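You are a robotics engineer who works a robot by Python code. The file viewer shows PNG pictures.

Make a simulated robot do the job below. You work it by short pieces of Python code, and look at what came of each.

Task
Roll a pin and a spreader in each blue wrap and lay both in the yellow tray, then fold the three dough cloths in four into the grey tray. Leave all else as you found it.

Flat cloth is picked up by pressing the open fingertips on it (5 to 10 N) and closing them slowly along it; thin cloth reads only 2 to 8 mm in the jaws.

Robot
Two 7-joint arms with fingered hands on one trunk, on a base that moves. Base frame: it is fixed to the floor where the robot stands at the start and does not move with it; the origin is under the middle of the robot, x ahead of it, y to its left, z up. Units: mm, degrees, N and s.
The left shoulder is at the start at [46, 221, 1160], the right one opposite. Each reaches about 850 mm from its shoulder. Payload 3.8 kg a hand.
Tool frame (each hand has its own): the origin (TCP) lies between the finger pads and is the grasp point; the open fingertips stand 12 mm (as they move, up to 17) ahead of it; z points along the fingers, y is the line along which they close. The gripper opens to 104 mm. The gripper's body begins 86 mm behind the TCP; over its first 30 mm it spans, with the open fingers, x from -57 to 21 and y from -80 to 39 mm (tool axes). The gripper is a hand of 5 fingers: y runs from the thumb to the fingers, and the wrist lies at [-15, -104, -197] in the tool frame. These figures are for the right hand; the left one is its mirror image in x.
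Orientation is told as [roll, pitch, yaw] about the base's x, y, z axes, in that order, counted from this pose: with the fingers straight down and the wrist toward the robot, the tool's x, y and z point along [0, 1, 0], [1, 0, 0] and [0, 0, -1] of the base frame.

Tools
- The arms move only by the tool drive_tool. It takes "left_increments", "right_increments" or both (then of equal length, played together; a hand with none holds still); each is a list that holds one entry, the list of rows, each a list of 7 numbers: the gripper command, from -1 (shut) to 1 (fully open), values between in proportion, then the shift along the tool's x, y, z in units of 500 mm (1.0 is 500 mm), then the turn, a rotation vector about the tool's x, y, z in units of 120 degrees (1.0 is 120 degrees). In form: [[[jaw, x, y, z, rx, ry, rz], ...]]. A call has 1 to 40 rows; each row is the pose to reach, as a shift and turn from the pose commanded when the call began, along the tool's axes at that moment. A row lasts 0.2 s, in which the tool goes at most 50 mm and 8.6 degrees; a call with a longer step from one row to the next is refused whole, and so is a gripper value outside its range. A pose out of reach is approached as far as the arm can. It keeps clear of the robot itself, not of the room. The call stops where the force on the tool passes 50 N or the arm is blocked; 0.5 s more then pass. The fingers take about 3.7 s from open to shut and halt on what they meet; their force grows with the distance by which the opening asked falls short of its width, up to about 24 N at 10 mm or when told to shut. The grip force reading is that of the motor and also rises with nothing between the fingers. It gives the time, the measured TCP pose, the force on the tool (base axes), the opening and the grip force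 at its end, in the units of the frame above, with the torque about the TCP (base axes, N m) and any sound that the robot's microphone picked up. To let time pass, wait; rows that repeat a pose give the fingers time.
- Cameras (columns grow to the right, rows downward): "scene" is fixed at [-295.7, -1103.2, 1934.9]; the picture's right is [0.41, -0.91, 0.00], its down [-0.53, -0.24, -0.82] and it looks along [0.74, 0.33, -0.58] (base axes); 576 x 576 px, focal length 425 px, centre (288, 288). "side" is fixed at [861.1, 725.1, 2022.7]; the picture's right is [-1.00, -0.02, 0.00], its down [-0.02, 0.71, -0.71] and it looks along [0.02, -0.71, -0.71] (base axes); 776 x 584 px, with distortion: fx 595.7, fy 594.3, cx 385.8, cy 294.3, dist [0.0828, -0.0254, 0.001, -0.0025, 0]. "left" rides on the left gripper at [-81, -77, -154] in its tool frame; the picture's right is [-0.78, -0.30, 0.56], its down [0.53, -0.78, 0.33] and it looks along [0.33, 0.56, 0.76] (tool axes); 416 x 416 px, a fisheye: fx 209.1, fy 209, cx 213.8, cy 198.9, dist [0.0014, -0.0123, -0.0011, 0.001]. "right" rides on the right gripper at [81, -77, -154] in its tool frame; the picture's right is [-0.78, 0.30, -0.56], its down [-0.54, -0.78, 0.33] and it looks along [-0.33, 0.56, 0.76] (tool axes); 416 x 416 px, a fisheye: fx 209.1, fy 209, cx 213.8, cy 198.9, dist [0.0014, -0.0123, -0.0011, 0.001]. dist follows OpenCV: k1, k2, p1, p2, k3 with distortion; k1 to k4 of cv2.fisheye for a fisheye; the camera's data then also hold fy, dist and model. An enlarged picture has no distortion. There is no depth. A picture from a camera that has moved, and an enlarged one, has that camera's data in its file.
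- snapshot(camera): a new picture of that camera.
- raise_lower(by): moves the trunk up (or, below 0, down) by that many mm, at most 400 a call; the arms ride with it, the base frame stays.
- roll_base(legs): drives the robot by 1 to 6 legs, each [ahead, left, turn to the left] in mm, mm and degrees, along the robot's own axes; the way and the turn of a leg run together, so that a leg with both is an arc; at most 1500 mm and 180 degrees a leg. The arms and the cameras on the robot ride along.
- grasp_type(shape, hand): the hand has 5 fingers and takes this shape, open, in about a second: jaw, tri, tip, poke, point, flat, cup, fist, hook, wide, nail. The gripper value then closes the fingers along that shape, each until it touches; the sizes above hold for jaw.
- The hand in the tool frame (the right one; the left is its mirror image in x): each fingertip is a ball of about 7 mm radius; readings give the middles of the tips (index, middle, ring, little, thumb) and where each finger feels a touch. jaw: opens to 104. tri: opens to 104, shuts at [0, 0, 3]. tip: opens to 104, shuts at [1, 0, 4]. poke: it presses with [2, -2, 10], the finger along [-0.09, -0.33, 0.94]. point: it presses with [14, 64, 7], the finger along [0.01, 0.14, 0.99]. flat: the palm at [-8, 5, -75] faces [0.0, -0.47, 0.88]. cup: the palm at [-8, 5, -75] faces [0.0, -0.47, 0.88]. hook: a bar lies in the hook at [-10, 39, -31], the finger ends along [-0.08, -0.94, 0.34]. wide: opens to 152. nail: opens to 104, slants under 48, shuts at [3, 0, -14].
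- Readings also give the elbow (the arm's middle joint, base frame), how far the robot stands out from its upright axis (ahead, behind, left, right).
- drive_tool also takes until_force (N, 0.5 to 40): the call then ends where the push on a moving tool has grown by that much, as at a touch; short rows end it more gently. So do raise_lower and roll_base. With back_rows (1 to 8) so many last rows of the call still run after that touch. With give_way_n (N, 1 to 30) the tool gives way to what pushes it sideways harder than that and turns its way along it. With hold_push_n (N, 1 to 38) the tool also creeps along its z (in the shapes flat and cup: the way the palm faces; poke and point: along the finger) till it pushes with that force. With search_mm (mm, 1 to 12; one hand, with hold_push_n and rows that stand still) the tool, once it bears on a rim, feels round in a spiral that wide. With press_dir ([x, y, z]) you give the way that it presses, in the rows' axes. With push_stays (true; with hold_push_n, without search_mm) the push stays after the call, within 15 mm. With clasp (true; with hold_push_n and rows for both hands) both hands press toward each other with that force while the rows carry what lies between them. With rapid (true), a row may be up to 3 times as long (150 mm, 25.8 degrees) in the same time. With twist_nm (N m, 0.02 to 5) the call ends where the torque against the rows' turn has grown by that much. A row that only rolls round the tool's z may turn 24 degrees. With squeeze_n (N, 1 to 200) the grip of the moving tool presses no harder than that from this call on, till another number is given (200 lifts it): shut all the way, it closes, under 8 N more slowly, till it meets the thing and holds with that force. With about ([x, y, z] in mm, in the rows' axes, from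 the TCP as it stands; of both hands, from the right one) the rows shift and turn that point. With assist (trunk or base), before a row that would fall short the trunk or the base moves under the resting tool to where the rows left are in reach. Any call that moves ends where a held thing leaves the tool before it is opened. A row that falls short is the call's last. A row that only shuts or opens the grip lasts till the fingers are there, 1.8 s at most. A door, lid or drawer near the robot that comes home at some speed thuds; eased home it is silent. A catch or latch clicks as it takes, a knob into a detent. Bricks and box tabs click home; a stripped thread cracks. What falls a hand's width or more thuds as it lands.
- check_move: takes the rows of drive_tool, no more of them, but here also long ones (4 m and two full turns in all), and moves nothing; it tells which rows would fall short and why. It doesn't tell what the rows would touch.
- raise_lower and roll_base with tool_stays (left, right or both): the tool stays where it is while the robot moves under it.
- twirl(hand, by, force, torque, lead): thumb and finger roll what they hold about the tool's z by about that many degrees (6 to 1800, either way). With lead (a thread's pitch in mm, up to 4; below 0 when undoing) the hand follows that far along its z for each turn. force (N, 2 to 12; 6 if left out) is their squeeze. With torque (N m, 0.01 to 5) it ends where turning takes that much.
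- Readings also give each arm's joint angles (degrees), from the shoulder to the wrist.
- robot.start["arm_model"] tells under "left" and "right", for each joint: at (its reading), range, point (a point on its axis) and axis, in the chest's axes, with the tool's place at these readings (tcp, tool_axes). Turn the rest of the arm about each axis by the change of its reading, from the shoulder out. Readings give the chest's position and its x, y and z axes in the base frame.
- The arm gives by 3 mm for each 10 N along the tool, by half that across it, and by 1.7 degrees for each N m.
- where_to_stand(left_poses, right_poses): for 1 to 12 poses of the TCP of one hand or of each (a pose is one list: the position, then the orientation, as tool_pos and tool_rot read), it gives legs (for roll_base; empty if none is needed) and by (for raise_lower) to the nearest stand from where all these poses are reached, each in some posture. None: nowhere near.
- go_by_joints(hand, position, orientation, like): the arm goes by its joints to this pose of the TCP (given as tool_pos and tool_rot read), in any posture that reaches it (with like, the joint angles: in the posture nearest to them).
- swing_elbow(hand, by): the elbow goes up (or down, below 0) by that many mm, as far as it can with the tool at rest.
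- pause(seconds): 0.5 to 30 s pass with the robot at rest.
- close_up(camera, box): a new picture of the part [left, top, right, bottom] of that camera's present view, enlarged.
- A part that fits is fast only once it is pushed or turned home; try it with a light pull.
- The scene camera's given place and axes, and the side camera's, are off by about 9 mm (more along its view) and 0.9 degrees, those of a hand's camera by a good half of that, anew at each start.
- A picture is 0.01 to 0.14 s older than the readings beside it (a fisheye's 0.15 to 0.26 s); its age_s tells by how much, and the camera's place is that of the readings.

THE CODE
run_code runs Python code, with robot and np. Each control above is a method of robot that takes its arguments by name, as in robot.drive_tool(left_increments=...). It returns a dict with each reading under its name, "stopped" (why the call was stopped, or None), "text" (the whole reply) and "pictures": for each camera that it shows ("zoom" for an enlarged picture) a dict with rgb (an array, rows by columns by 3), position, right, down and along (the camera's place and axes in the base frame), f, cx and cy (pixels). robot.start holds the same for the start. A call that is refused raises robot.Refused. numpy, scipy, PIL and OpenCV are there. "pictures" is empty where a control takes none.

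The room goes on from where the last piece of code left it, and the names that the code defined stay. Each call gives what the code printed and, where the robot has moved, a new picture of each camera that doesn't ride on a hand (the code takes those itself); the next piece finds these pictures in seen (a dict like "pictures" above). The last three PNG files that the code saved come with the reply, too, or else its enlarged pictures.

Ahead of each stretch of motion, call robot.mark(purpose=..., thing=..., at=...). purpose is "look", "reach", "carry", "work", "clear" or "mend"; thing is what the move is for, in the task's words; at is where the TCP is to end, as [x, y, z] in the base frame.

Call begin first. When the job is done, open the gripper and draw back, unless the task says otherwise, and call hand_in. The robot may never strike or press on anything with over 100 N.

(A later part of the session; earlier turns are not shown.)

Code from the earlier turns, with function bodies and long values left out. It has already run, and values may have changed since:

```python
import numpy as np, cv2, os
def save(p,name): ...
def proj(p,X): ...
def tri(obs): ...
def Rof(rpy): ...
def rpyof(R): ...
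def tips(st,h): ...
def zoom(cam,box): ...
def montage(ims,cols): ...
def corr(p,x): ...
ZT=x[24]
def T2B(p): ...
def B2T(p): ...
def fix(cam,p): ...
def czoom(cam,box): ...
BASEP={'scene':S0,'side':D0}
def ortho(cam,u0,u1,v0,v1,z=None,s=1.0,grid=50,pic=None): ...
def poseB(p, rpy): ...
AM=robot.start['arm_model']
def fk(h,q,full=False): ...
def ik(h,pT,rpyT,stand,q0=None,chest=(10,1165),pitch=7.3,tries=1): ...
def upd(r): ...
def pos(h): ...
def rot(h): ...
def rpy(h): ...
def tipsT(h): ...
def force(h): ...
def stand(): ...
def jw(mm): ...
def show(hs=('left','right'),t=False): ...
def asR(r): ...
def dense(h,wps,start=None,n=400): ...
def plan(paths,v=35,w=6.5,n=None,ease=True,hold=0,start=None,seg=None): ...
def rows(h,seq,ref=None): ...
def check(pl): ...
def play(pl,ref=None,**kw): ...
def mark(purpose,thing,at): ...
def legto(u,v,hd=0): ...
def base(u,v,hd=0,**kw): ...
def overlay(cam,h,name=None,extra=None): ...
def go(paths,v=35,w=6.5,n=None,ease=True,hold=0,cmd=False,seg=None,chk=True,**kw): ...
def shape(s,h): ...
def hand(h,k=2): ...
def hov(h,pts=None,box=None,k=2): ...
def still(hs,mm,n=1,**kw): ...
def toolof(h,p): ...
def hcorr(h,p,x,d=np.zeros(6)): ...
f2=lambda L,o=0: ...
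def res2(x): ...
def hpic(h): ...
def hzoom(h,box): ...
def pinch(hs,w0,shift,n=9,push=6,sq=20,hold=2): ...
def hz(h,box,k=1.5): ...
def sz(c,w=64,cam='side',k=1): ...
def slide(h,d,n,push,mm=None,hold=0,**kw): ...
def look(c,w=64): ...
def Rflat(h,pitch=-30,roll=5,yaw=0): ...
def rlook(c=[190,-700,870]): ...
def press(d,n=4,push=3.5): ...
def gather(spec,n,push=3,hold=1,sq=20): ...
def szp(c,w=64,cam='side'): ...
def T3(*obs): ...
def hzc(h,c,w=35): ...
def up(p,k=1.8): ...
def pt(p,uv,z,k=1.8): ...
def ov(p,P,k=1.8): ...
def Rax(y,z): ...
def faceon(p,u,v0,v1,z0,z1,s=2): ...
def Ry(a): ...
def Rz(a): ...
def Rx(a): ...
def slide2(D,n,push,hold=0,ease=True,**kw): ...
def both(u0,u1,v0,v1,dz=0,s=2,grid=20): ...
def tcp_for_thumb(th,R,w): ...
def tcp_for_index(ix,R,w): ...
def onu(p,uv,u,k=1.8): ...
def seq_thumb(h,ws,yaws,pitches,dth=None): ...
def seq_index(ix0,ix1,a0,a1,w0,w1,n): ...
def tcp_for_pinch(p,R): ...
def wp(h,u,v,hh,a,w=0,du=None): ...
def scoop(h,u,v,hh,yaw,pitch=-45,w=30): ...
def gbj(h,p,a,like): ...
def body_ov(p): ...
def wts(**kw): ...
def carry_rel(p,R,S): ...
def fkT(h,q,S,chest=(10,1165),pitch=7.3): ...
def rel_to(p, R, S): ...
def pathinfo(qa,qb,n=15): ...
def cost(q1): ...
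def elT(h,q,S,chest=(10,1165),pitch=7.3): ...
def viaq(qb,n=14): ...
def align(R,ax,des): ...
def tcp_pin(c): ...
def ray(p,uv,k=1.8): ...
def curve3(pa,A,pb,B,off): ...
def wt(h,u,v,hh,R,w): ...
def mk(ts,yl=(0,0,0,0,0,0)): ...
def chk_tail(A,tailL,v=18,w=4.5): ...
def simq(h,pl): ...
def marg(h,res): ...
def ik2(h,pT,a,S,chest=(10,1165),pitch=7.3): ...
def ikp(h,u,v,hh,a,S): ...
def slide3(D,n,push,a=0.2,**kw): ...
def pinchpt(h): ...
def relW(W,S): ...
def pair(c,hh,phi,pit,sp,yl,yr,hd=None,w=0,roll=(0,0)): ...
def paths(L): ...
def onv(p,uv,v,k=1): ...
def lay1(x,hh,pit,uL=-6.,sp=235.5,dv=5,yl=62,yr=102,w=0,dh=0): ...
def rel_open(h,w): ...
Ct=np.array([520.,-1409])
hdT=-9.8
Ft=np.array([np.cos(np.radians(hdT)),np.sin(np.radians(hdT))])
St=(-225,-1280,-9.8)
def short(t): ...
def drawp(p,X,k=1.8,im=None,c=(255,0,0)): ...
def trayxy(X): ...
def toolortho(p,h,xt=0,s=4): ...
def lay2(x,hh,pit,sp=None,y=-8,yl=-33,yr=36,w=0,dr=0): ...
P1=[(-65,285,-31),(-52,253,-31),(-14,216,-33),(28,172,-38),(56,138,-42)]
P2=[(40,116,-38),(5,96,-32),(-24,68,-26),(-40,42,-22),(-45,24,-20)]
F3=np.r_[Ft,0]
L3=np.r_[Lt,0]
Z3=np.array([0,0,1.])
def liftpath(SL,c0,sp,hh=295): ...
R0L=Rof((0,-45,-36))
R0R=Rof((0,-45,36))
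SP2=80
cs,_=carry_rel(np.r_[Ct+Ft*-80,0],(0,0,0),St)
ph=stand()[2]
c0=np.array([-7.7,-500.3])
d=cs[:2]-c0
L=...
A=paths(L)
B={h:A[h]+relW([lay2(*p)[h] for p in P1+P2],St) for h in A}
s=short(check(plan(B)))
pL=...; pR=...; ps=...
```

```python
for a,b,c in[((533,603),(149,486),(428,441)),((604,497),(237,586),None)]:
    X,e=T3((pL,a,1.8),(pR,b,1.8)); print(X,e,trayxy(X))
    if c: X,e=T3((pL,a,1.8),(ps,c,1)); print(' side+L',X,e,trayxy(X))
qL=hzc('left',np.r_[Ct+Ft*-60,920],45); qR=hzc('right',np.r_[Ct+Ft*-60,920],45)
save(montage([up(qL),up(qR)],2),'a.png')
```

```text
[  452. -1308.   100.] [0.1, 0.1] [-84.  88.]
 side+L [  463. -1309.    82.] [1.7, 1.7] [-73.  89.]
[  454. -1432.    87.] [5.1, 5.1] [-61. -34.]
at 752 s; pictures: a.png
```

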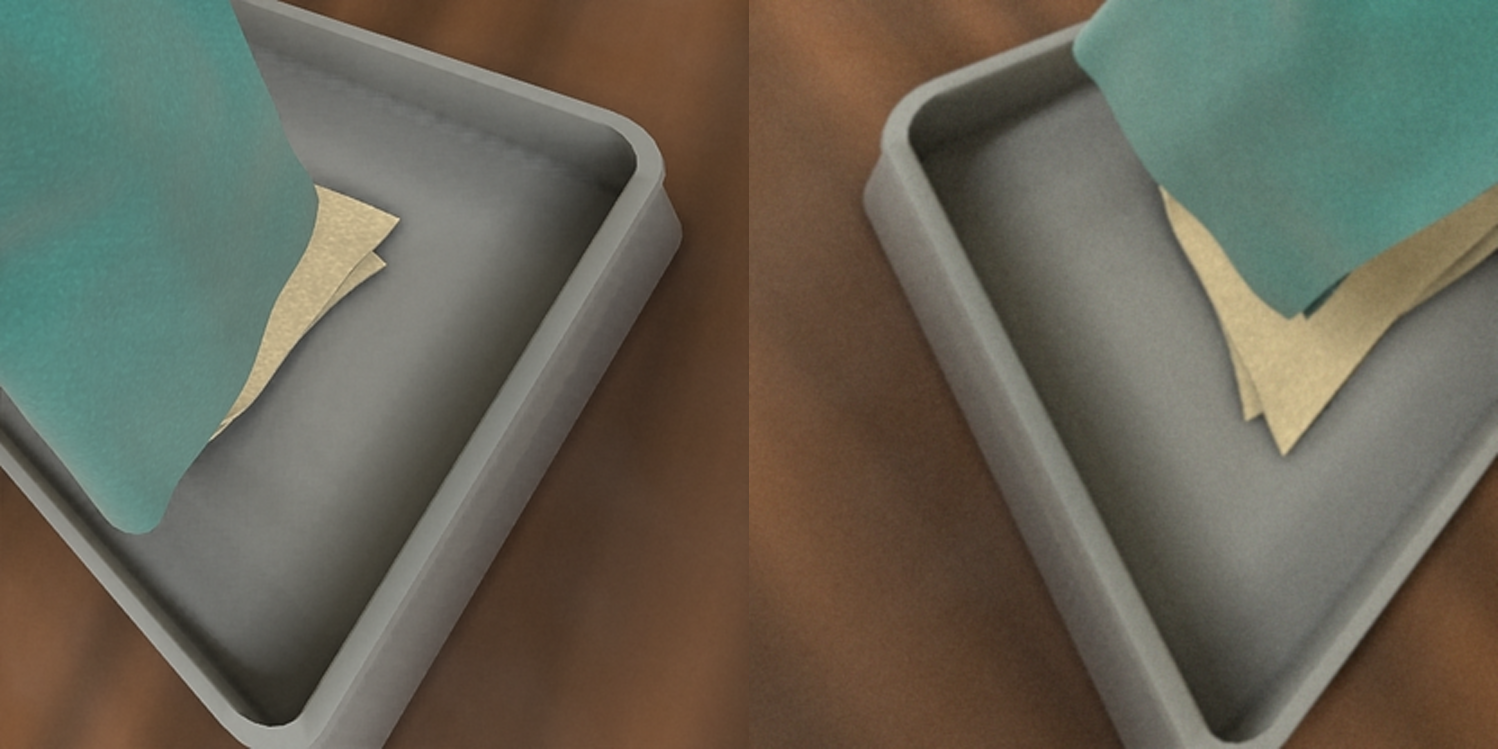

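```python
SP2=78.5
for xe,he,pe in[(58,134,-42),(54,134,-42),(50,134,-43),(46,132,-44),(42,130,-44)]:
    P1=[(-78,292,-31),(-72,263,-31),(-48,242,-32),(-12,210,-34),(24,172,-38),(xe,he,pe)]
    P2=[(36,116,-38),(5,100,-32),(-22,76,-28),(-36,52,-26),(-40,40,-26)]
    s=short(check(plan(paths([lay2(*p,y=-3) for p in P1+P2])))); print(xe,s)
    if s==['ok']: break
if s==['ok']:
    mark('work','green dough cloth (second fold, in the grey tray)',np.r_[Ct+Ft*-40,880])
    go(paths([lay2(*p,y=-3) for p in P1]),v=18,squeeze_n=5); show(['left','right'])
    pL=hzc('left',np.r_[Ct+Ft*10,865],60); pR=hzc('right',np.r_[Ct+Ft*10,865],60)
    save(sz((500,-1400,900),56),'a.png'); save(montage([up(pL),up(pR)],2),'b.png')
```

```text
58 ['ok']
t 756.1 stopped None stand [ -227.  -1260.5    -9.9]
  left [  581.2 -1384.    978.8] [  0.  -41.8 -43. ] F [-1.3 -4.3 -1.8] w 0.0 gf 5.6 elb [  138. -1096.  1076.] q [77, 5, -49, 30, 99, -19, -54]
  right [  574.3 -1461.5   982.9] [  0.2 -41.8  26.2] F [0.9 4.1 0.2] w 0.0 gf 4.9 elb [   72. -1521.  1115.] q [86, 2, -61, 9, 140, -30, -84]
   left joints allow a turn about the tool's z of: [0.0, 0.0] | right joints allow a turn about the tool's z of: [0.0, 0.0] | stops so far: 2, the hardest at 69 N
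at 756 s; pictures: scene, side, a.png, b.png
```

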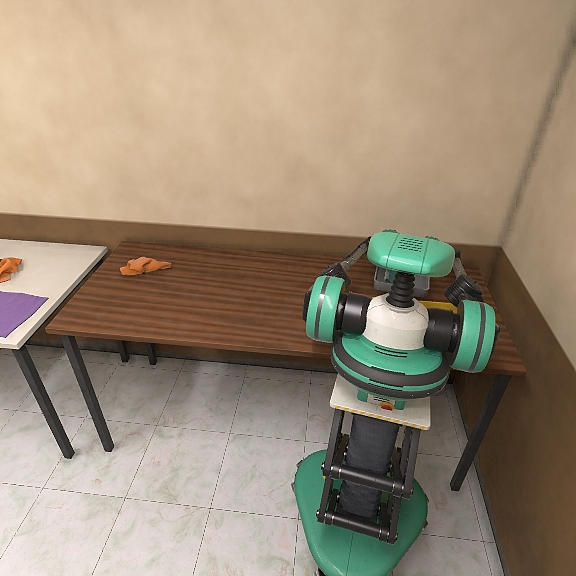

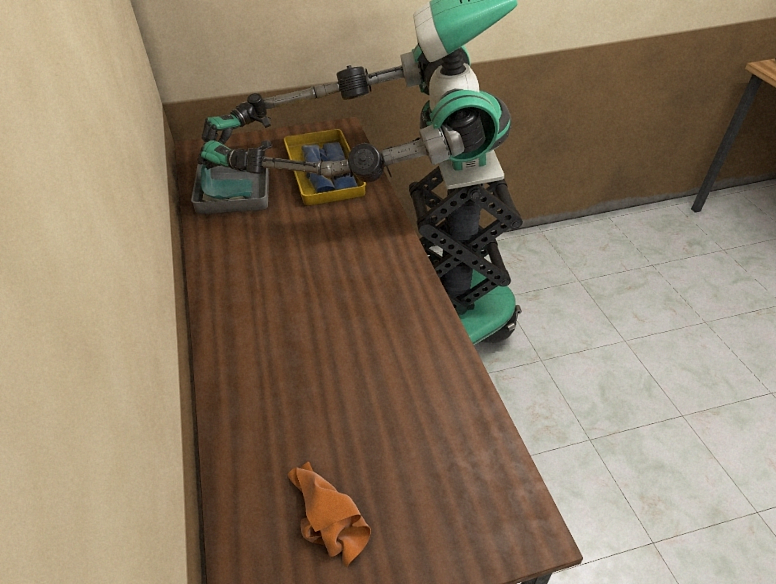

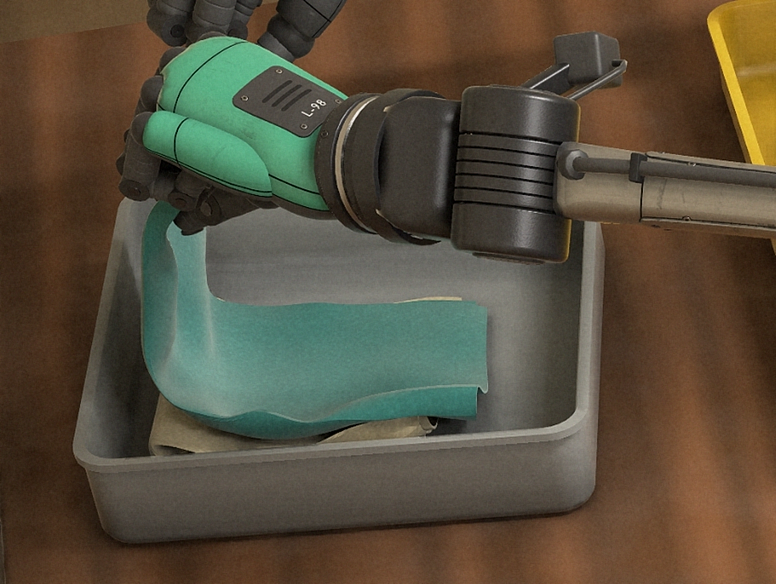

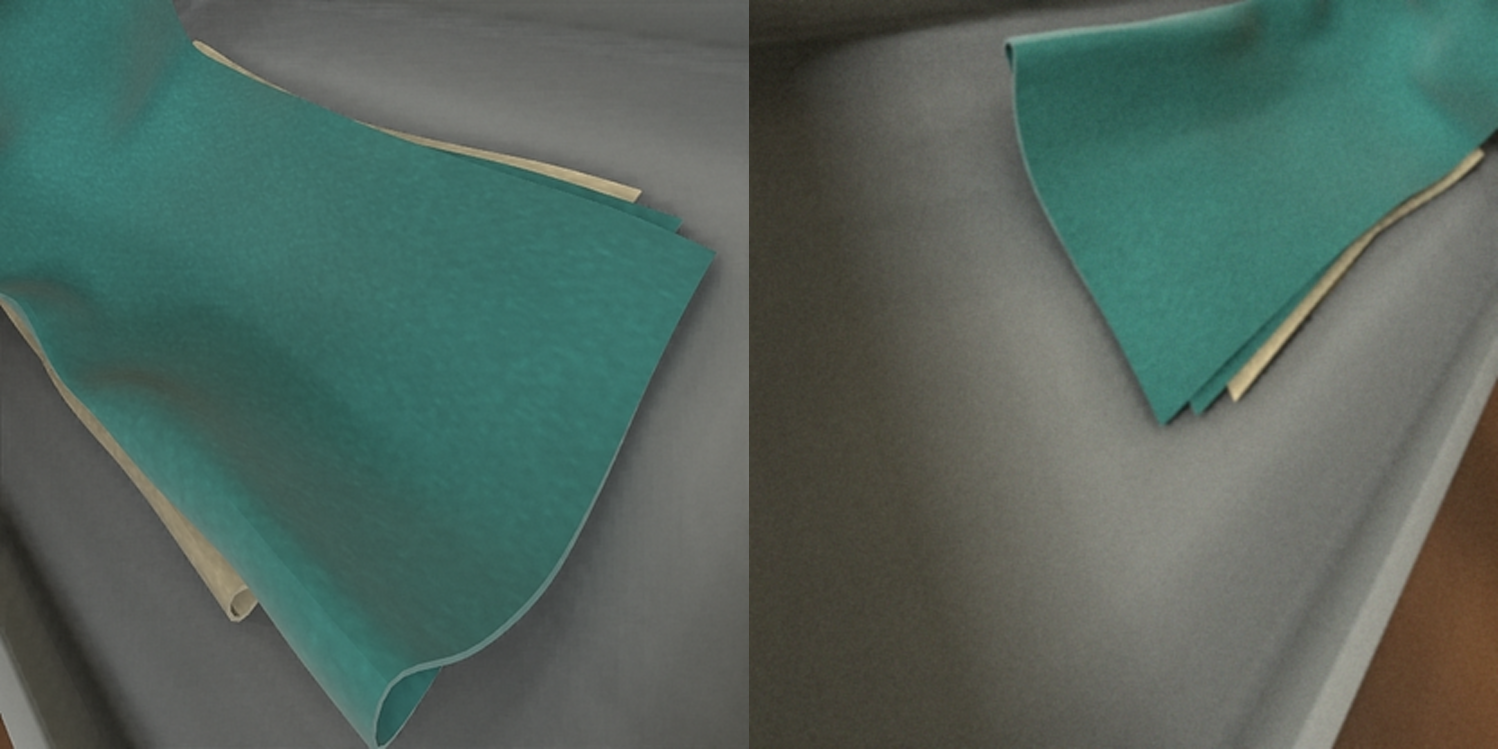

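```python
for z in(854,860): print('L',z,[trayxy(pt(pL,uv,z)) for uv in[(716,254),(682,220),(640,190),(600,490)]])
for z in(859,865): print('R',z,[trayxy(pt(pR,uv,z)) for uv in[(414,425),(448,414),(486,402),(330,280)]])
for nm,a,b in[('c1',(716,254),(414,425)),('c2',(682,220),(448,414)),('beige',(640,190),(486,402)),('loop top',(400,672),(259,38))]:
    X,e=T3((pL,a,1.8),(pR,b,1.8)); print(nm,X,e,trayxy(X))
print(trayxy(pinchpt('left')),trayxy(pinchpt('right')))
```

```text
L 854 [array([-60., -55.]), array([-54., -60.]), array([-47., -65.]), array([-60.,   2.])]
L 860 [array([-61., -51.]), array([-55., -56.]), array([-48., -60.]), array([-62.,   3.])]
R 859 [array([-52., -51.]), array([-46., -55.]), array([-38., -59.]), array([-55.,  -3.])]
R 865 [array([-54., -51.]), array([-48., -55.]), array([-41., -60.]), array([-58.,  -6.])]
c1 [  455. -1450.    19.] [4.3, 4.3] [-57. -51.]
c2 [  459. -1455.    21.] [4.4, 4.4] [-52. -56.]
beige [  466. -1460.    21.] [4.5, 4.5] [-45. -59.]
loop top [  461. -1346.    64.] [2.5, 2.5] [-69.  52.]
[57. 34.] [ 64. -42.]
at 756 s; pictures: none, as the robot has not moved
```

```python
def lay2h(x,hh,pit,dl=0,dr=0,**k):
    d=lay2(x,hh,pit,**k); p,R,w=d['left']; d['left']=(p+[0,0,dl],R,w); p,R,w=d['right']; d['right']=(p+[0,0,dr],R,w); return d
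SP2=75.5
W=[lay2h(38,116,-39,y=-1),lay2h(8,102,-34,y=1,dl=1,dr=-1),lay2h(-18,78,-30,y=3,dl=3,dr=-2),lay2h(-31,58,-28,y=5,dl=4,dr=-3),lay2h(-36,48,-27,y=5,dl=5,dr=-3)]
go(paths(W),v=14,squeeze_n=5); show(['left','right'])
pL=hzc('left',np.r_[Ct+Ft*-25,875],62); pR=hzc('right',np.r_[Ct+Ft*-25,875],62)
save(sz((500,-1400,880),48),'a.png')
save(montage([up(pL),up(pR)],2),'b.png')
```

```text
t 759.2 stopped None stand [ -226.9 -1260.5    -9.9]
  left [  492.1 -1360.8   899.7] [  0.1 -27.3 -42.7] F [-1.1 -3.1 -1.3] w 0.0 gf 5.0 elb [  128. -1001.  1051.] q [72, 24, -70, 66, 54, -24, 13]
  right [  488.7 -1438.2   897.9] [  0.1 -27.4  25.8] F [0.7 2.7 0.6] w 0.0 gf 4.7 elb [   38. -1632.  1141.] q [96, 25, -113, 61, 121, -4, -21]
   left joints allow a turn about the tool's z of: [0.0, -110.0] | right joints allow a turn about the tool's z of: [0.0, 0.0] | stops so far: 2, the hardest at 69 N
at 759 s; pictures: scene, side, a.png, b.png
```

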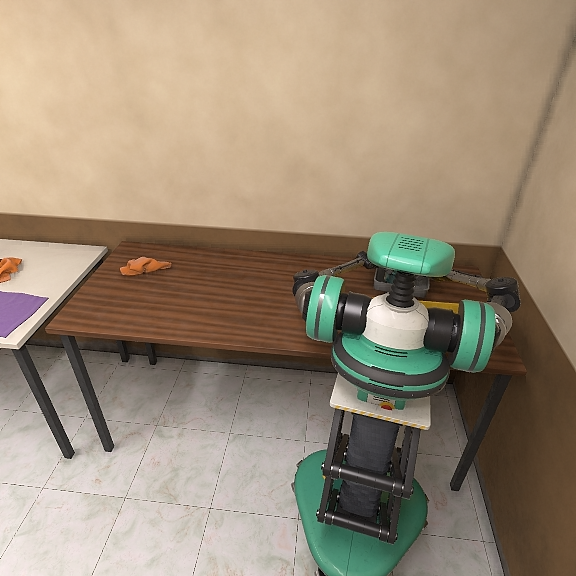

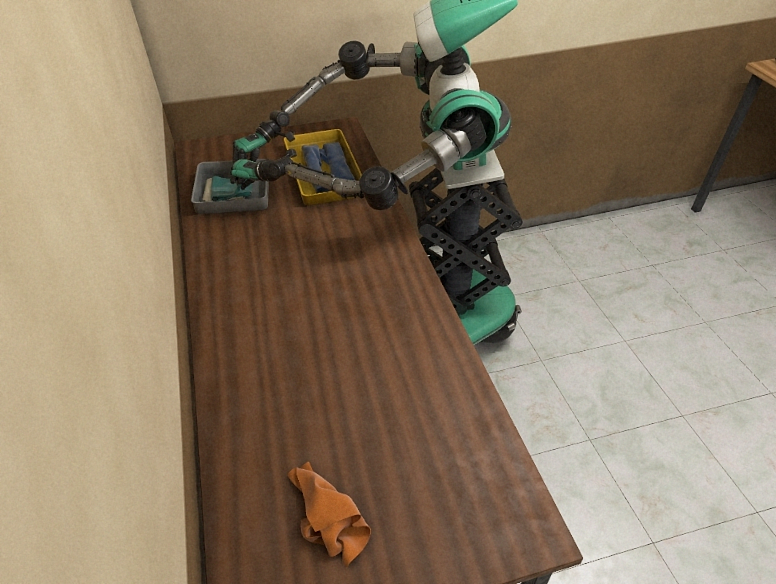

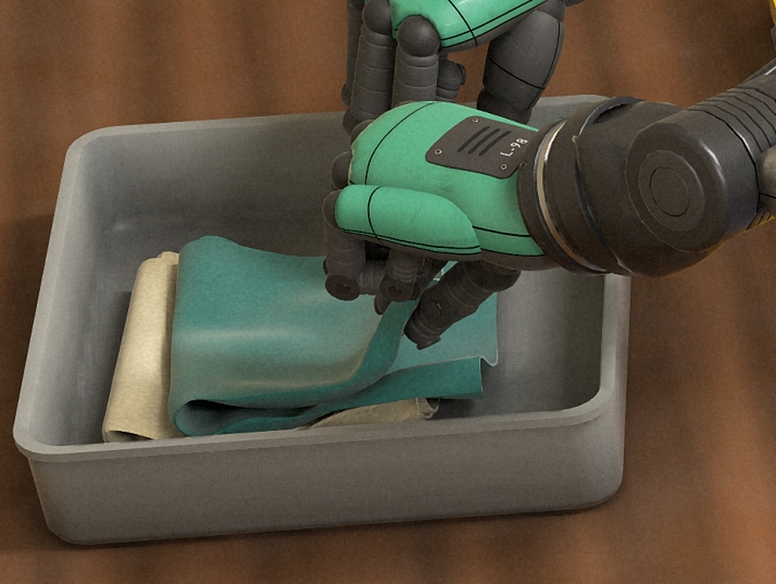

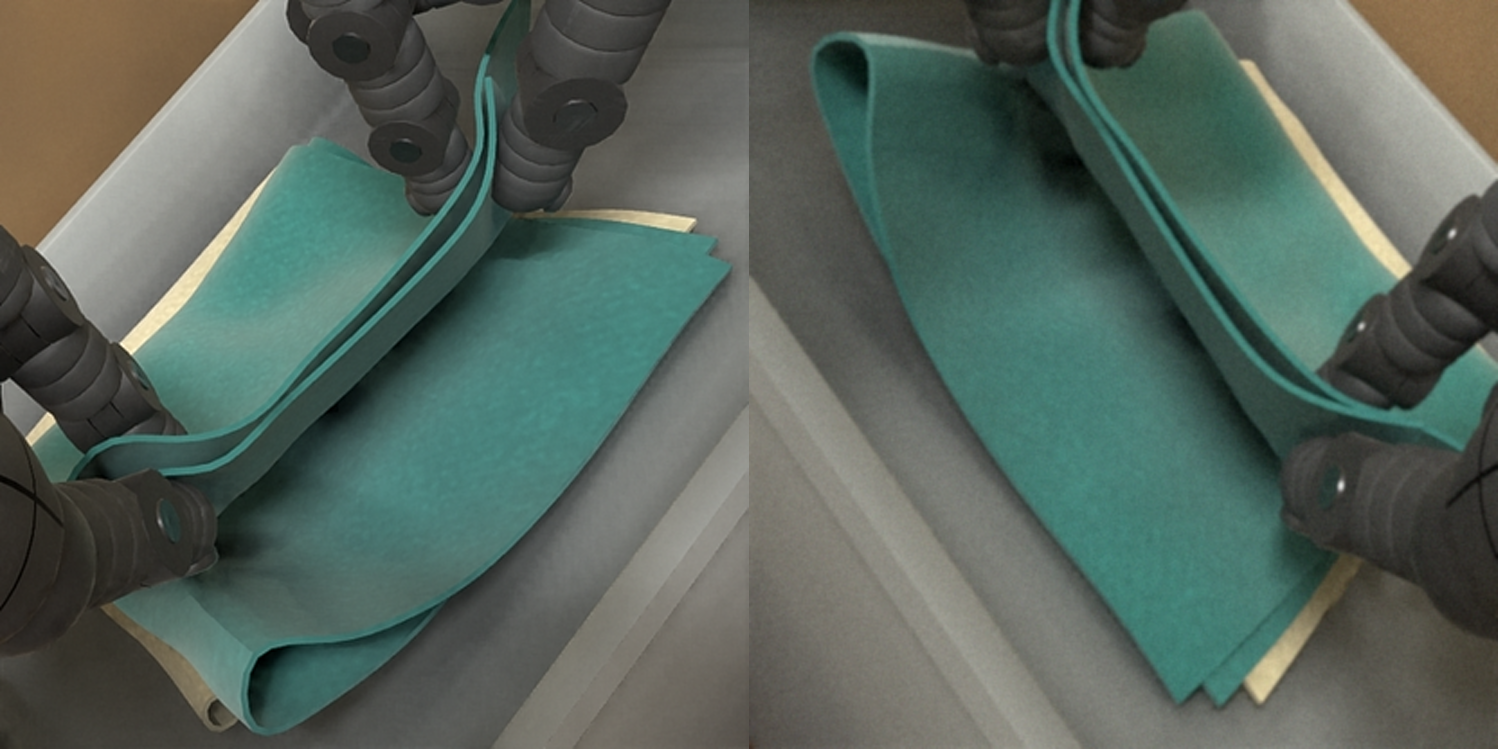

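```python
go(paths([lay2h(-45,42,-28,y=6,dl=7,dr=-5)]),n=3)
mark('clear','green dough cloth (in the grey tray)',np.r_[Ct+Ft*-80,1000])
go({h:[rel_open(h,16)] for h in('left','right')},n=4,ease=False)
go({h:[(pos(h)-F3*14+L3*s*6+Z3*7,None,20),(pos(h)-F3*26+L3*s*12+Z3*40,None,26),(pos(h)-F3*45+L3*s*34+Z3*105,Rof((0,-22,hdT-s*31)),40)] for h,s in(('left',1),('right',-1))},v=18); show(['left','right'])
pL=hzc('left',np.r_[Ct+Ft*5,870],55); pR=hzc('right',np.r_[Ct+Ft*5,870],55)
save(sz((520,-1400,870),48),'a.png')
save(montage([up(pL),up(pR)],2),'b.png')
```

```text
t 764.5 stopped None stand [ -226.9 -1260.5    -9.9]
  left [  448.6 -1320.6  1004.9] [ -0.1 -22.3 -41.2] F [-0.6 -0.6 -0.3] w 40.7 gf 0.0 elb [ 124. -945. 1089.] q [78, 36, -65, 87, 56, -45, 20]
  right [  435.4 -1458.7   997.6] [  0.3 -22.2  21.7] F [ 0.2 -0.1  0.1] w 40.7 gf 0.0 elb [    4. -1626.  1294.] q [131, 23, -147, 84, 146, 0, -14]
   left joints allow a turn about the tool's z of: [80.0, -130.0] | right joints allow a turn about the tool's z of: [0.0, -70.0] | stops so far: 2, the hardest at 69 N
at 765 s; pictures: scene, side, a.png, b.png
```

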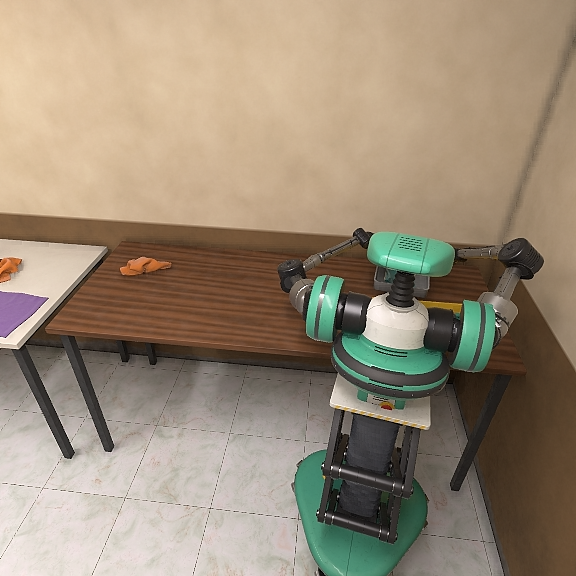

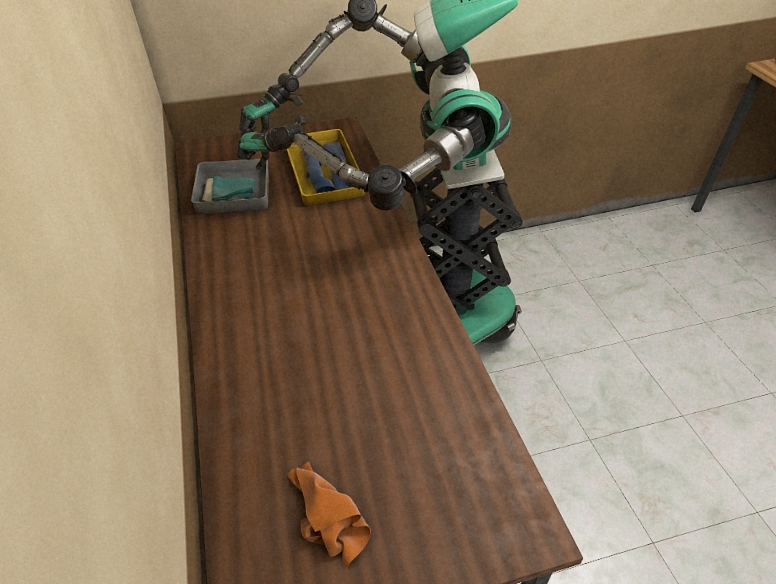

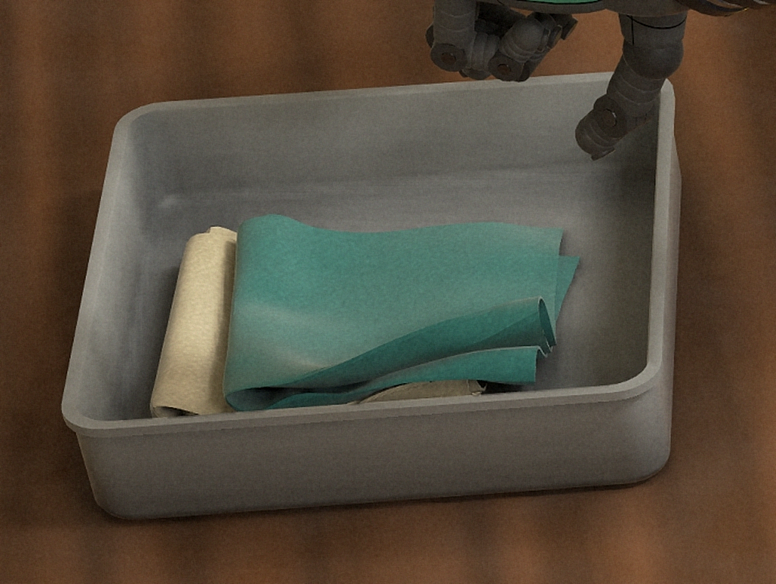

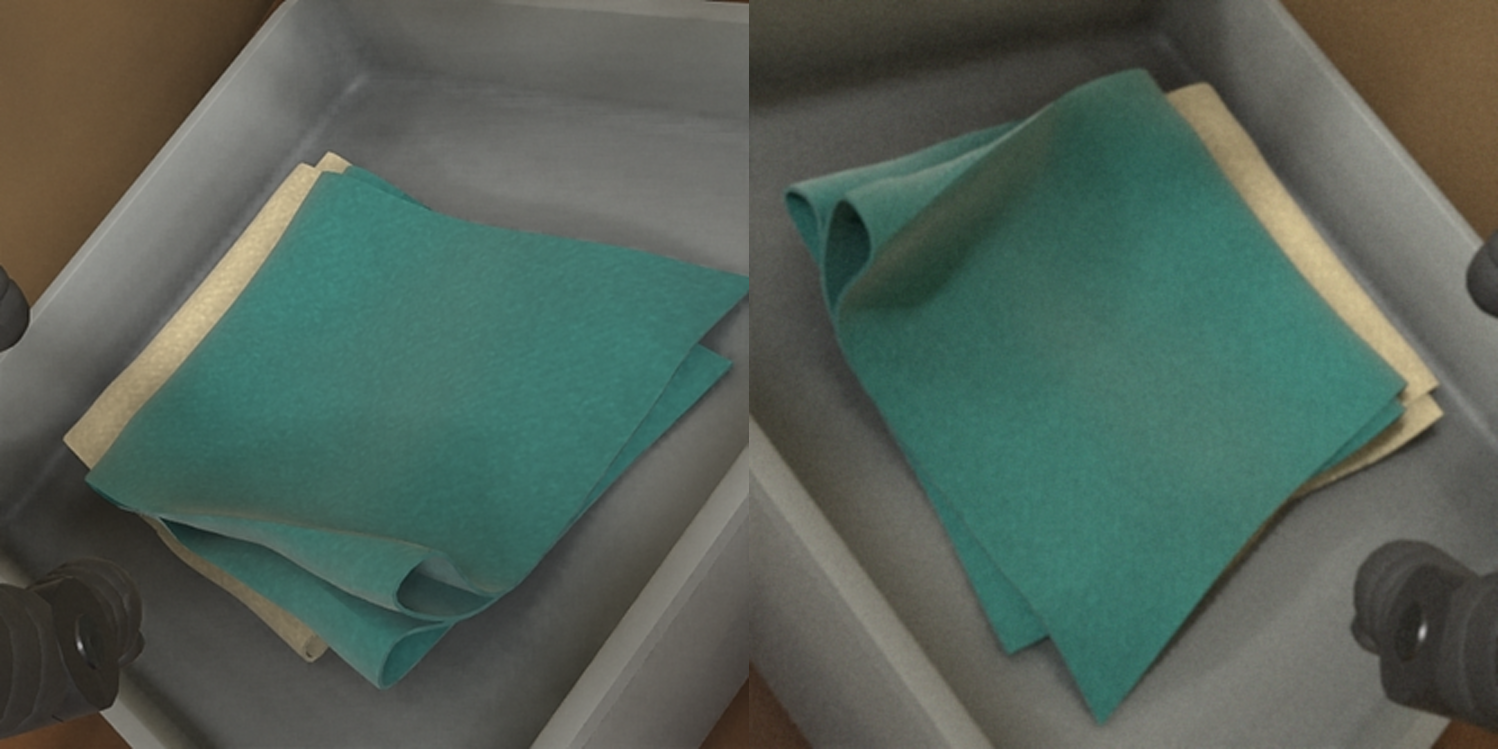

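```python
ps=szp((450,-230,855),72); pc=szp((450,-230,855),32,'scene')
save(montage([cv2.resize(ps['rgb'],None,fx=1.5,fy=1.5,interpolation=cv2.INTER_CUBIC)],1),'a.png')
save(up(pc,1.8),'b.png')
save(ortho('side',350,550,-370,-80,z=ZT+8,s=5,grid=20),'c.png')
```

```text
at 765 s; pictures: a.png, b.png, c.png
```

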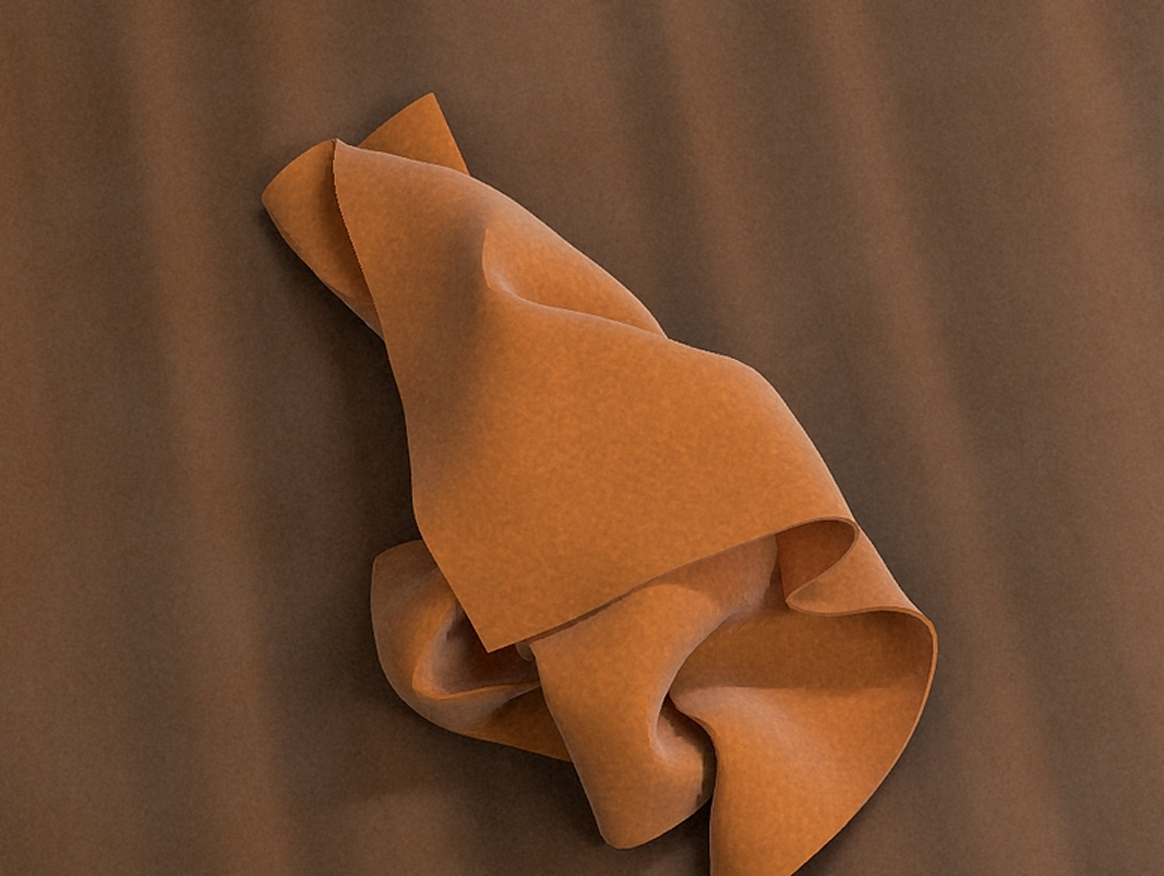

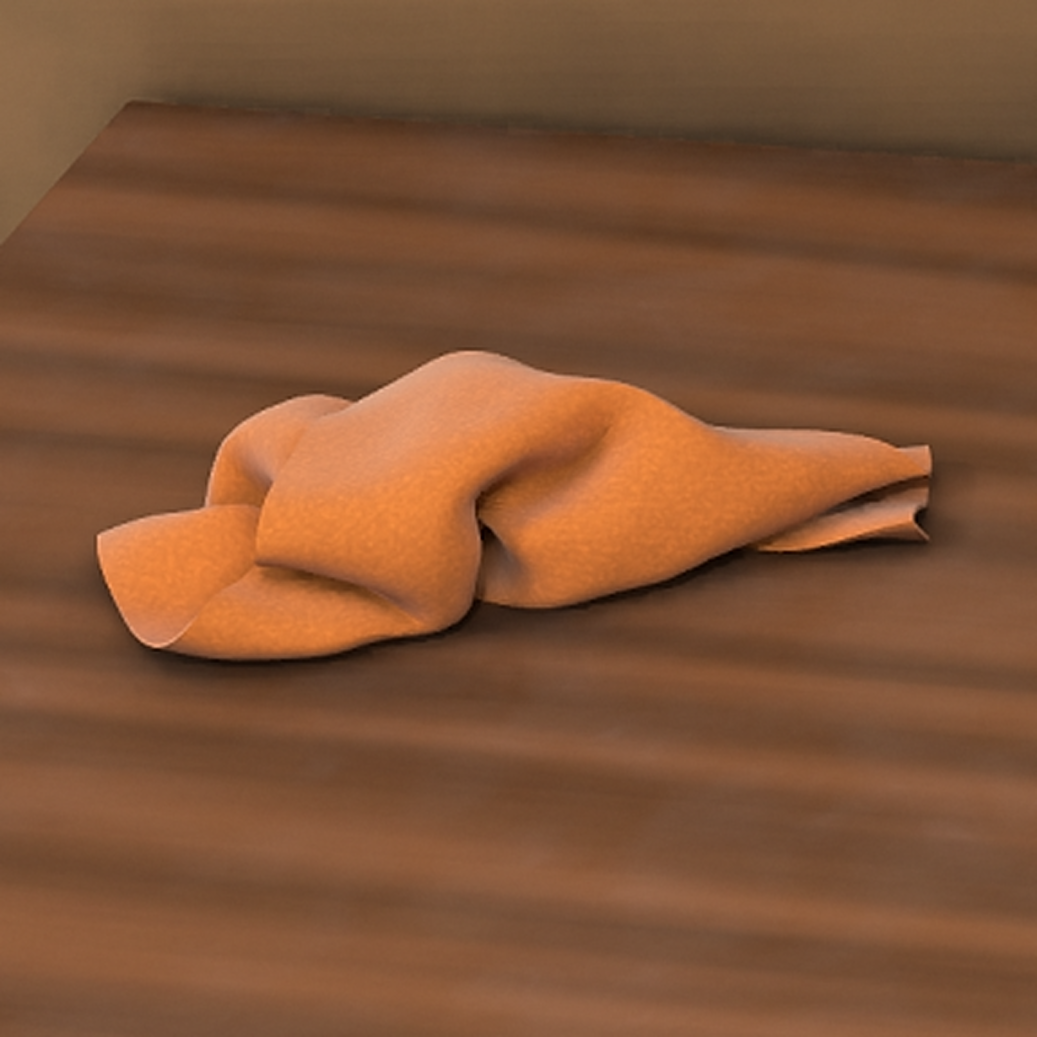

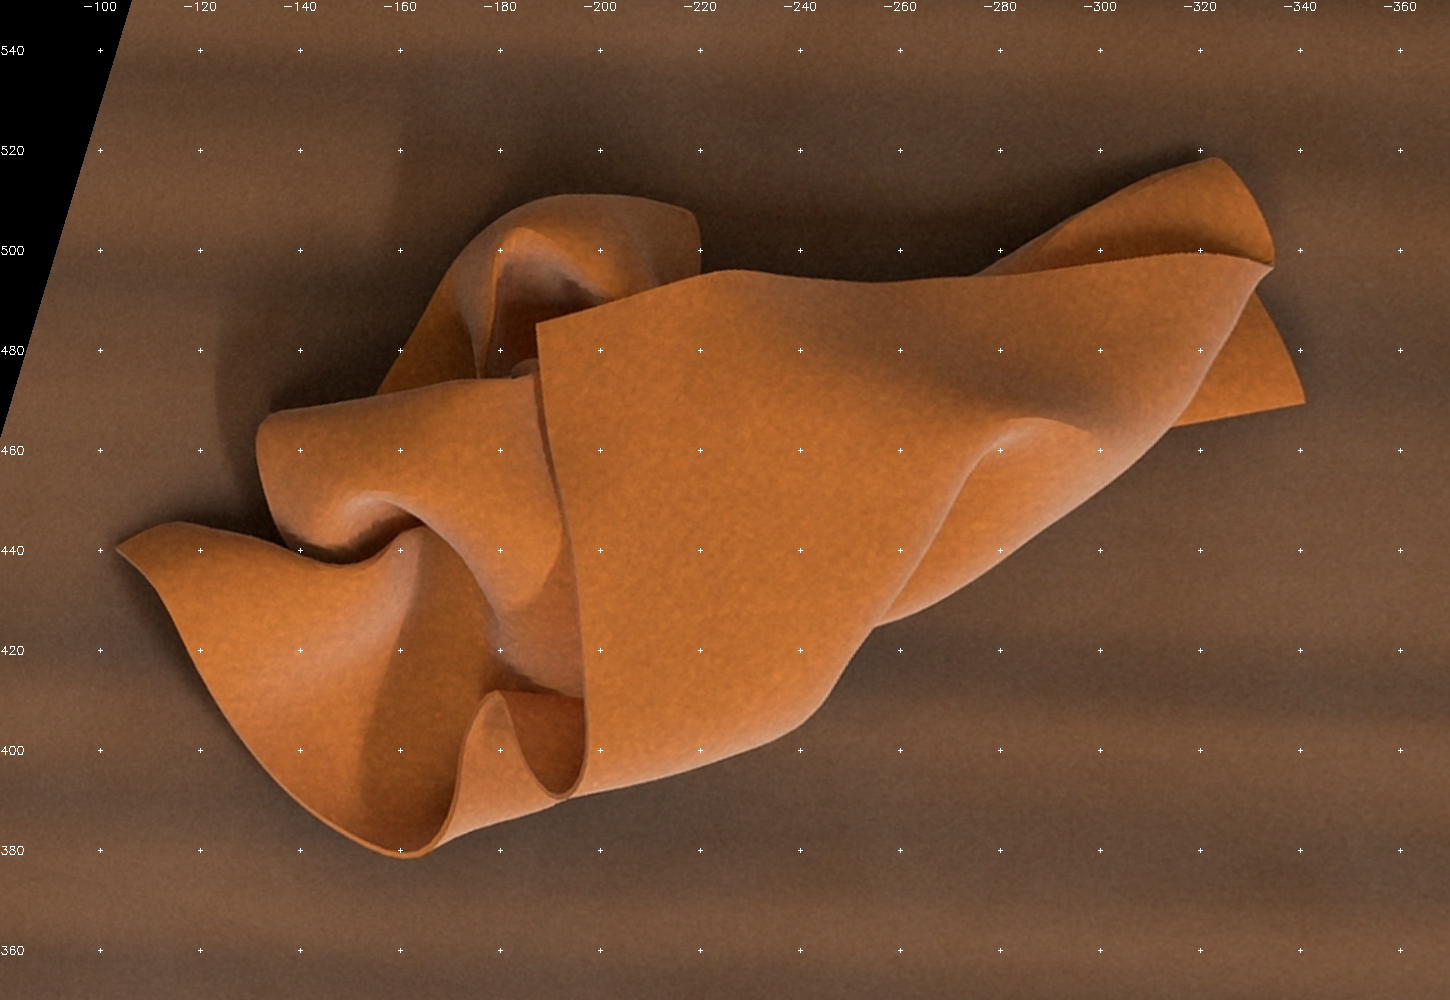

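```python
def sideray(u,v,z=ZT+8):
    P=fix('side',BASEP['side']); return P,proj(P,T2B((u,v,z)))[0]
for nm,(u,v),uv in[('C',(440.5,-103),(98,537)),('curl379',(379,-161),(152,647)),('S412',(412,-179),(257,563)),('B',(469.5,-341),(928,541)),('tip',(497,-334.5),(928,447)),('bowl top',(445,-165),(245,505))]:
    P,q=sideray(u,v); print(nm,T3((P,q,1),(pc,uv,1.8)))
# where corner A would show in the scene picture for several heights
P,q=sideray(485.5,-187.3); im=up(pc,1.8)
o=B2T(P['position']); d=np.array([485.5,-187.3,ZT+8])-o
for hh in(10,20,30,40,50):
    X=o+d*(ZT+hh-o[2])/d[2]; w=(proj(pc,T2B(X))[0]+.5)*1.8-.5; print(hh,X.round(0),w.round(0)); cv2.drawMarker(im,(int(w[0]),int(w[1])),(0,0,255),cv2.MARKER_CROSS,10,1)
save(im[250:750],'a.png')
```

```text
C (array([ 440., -105.,    4.]), [0.2, 0.2])
curl379 (array([ 377., -155.,   15.]), [3.8, 3.8])
S412 (array([ 411., -171.,   22.]), [2.5, 2.5])
B (array([ 469., -342.,    6.]), [0.2, 0.2])
tip (array([ 498., -332.,   17.]), [2.5, 2.5])
bowl top (array([ 443., -155.,   21.]), [4.4, 4.4])
10 [ 486. -186.  852.] [429. 460.]
20 [ 486. -182.  862.] [407. 430.]
30 [ 486. -177.  872.] [386. 399.]
40 [ 486. -173.  882.] [364. 369.]
50 [ 486. -168.  892.] [342. 338.]
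at 765 s; pictures: a.png
```

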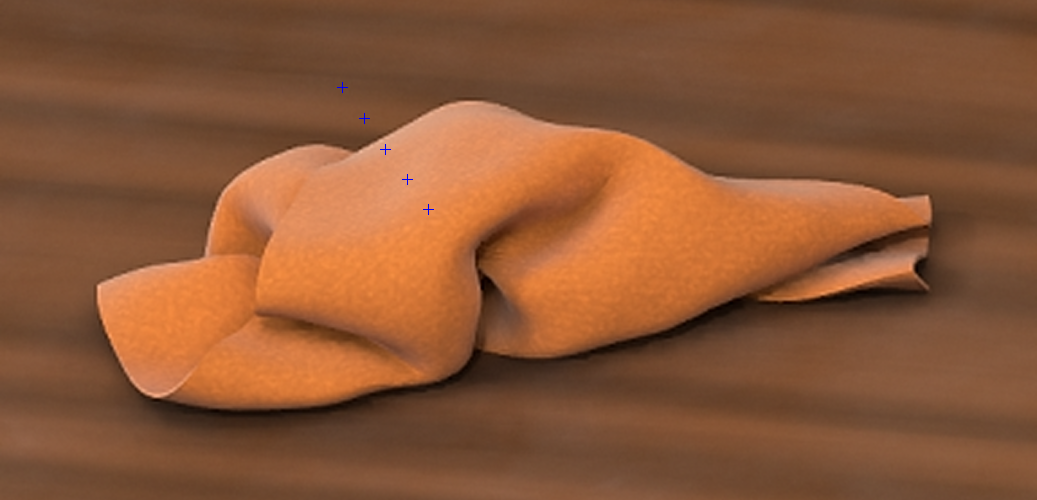

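```python
print(np.array(AM['left']['range']).tolist())
for S in[(-255,-100,-45),(-255,-150,-45),(-255,-100,-35),(-255,-50,-35),(-255,-200,-55),(-240,-150,-25)]:
    out=[]
    for a in[(0,-45,-90),(0,-30,-90),(0,-45,-70),(0,-60,-80)]:
        r=ikp('left',486,-185,28,a,S); out.append((r[0],r[1].astype(int).tolist()))
    print(S,out)
save(ortho('scene',-100,720,-500,400,s=0.9,grid=100),'a.png')
```

```text
[[-66.0, 170.0], [-23.0, 147.0], [-147.0, 147.0], [2.0, 144.0], [-164.0, 164.0], [-115.0, 115.0], [-172.0, 172.0]]
(-255, -100, -45) [(0.0, [43, 53, -22, 38, 142, -74, -100]), (0.0, [42, 56, -20, 49, 123, -69, -85]), (0.0, [20, 29, 29, 72, 95, -61, -77]), (0.0, [27, 46, -2, 46, 149, -68, -108])]
(-255, -150, -45) [(0.0, [40, 56, -22, 35, 145, -79, -103]), (0.0, [37, 61, -19, 48, 130, -71, -89]), (0.0, [14, 34, 32, 71, 102, -63, -79]), (0.0, [24, 51, -2, 43, 154, -73, -109])]
(-255, -100, -35) [(4.1, [67, 33, -25, 11, 124, -81, -106]), (0.0, [66, 41, -43, 31, 125, -71, -91]), (0.0, [33, 27, 12, 63, 95, -58, -79]), (0.0, [51, 38, -28, 28, 153, -71, -112])]
(-255, -50, -35) [(6.7, [69, 29, -26, 11, 123, -76, -105]), (0.0, [70, 33, -42, 22, 121, -70, -92]), (0.0, [37, 21, 11, 61, 89, -56, -79]), (0.0, [55, 32, -29, 24, 151, -69, -114])]
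(-255, -200, -55) [(0.0, [5, 67, 2, 37, 160, -84, -107]), (0.0, [-4, 64, 25, 52, 130, -78, -92]), (0.0, [-6, 38, 52, 71, 113, -68, -83]), (0.0, [-3, 55, 23, 43, 159, -80, -110])]
(-240, -150, -25) [(12.6, [70, 26, -27, 11, 121, -82, -106]), (2.1, [76, 25, -38, 11, 114, -79, -99]), (0.0, [40, 27, -1, 57, 103, -59, -83]), (3.8, [63, 25, -20, 11, 135, -81, -114])]
at 765 s; pictures: a.png
```

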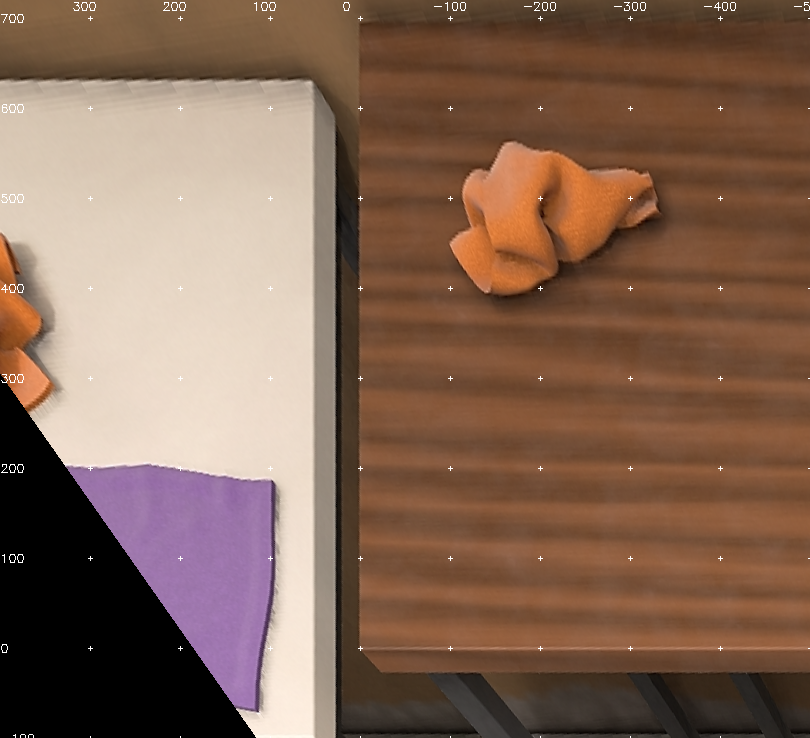

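```python
save(ortho('scene',-500,200,-400,300,s=1.0,grid=100),'a.png')
save(zoom('scene',[0,230,192,470])['rgb'],'b.png')
```

```text
at 765 s; pictures: a.png, b.png
```

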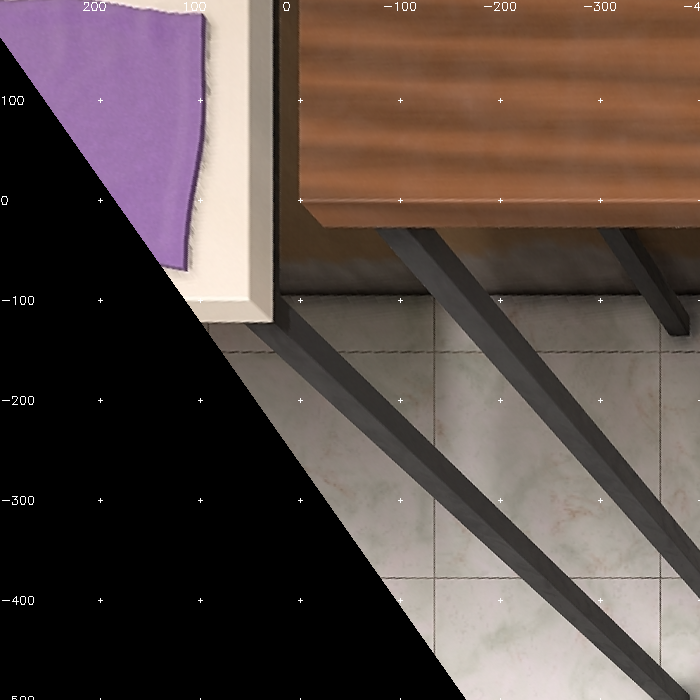

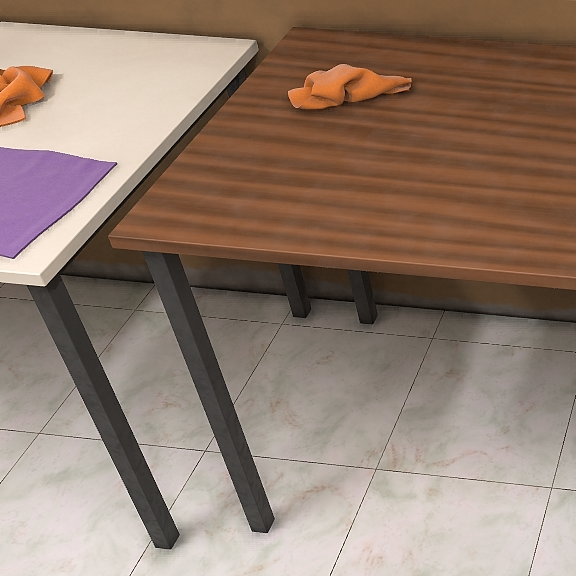

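```python
pz=czoom('scene',[0,230,192,470])
print([pt(pz,uv,0,1) for uv in[(163,547),(178,535),(252,530),(272,528),(268,515)]])
save(ortho('scene',-750,250,-1750,-800,z=200,s=0.8,grid=100),'a.png')
print(stand())
```

```text
[array([[-28., 141.,  -0.]]), array([[  2., 125.,   0.]]), array([[ 32., -23.,   0.]]), array([[ 41., -62.,  -0.]]), array([[ 70., -40.,   0.]])]
[ -226.93 -1260.54    -9.86]
at 765 s; pictures: a.png
```

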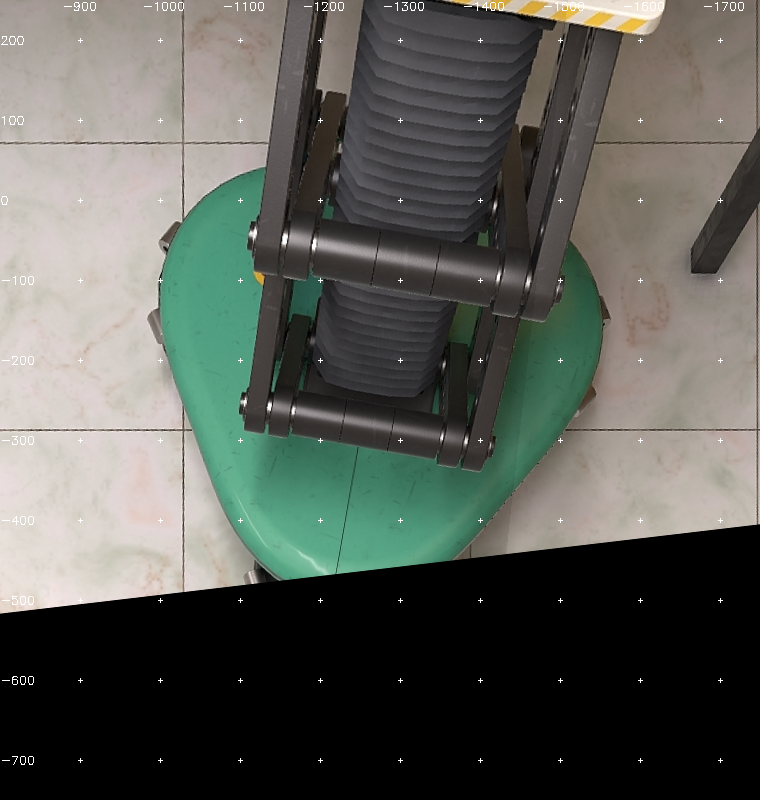

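```python
SO=(-252,-320,0)
print(ikp('right',487,-305,9,(0,-15,37),SO))
mark('reach','orange dough cloth',(494,-305,857))
base(*SO); show(['left','right'])
pL=hzc('left',[460,-220,860],50); pR=hzc('right',[470,-260,860],50)
save(montage([up(pL),up(pR)],2),'a.png')
```

```text
(0.0, array([ 76.,   1., -58.,  30.,  70., -36., -22.]), array([  75., -520., 1067.]), array([ 634.,  -88., 1024.]))
t 770.3 stopped None stand [-258.4 -328.3    0.7]
  left [ 419.1 -268.6 1005. ] [  0.  -22.2 -30.8] F [-0.2 -0.6 -1.1] w 40.7 gf 0.0 elb [  32.   42. 1089.] q [78, 36, -65, 87, 56, -45, 20]
  right [ 431.3 -406.5  997.2] [  0.3 -22.2  32.2] F [ 0.2  0.  -0.1] w 40.7 gf 0.1 elb [  38. -649. 1294.] q [131, 23, -147, 84, 146, 0, -14]
   stops so far: 2, the hardest at 69 N
at 770 s; pictures: scene, side, a.png
```

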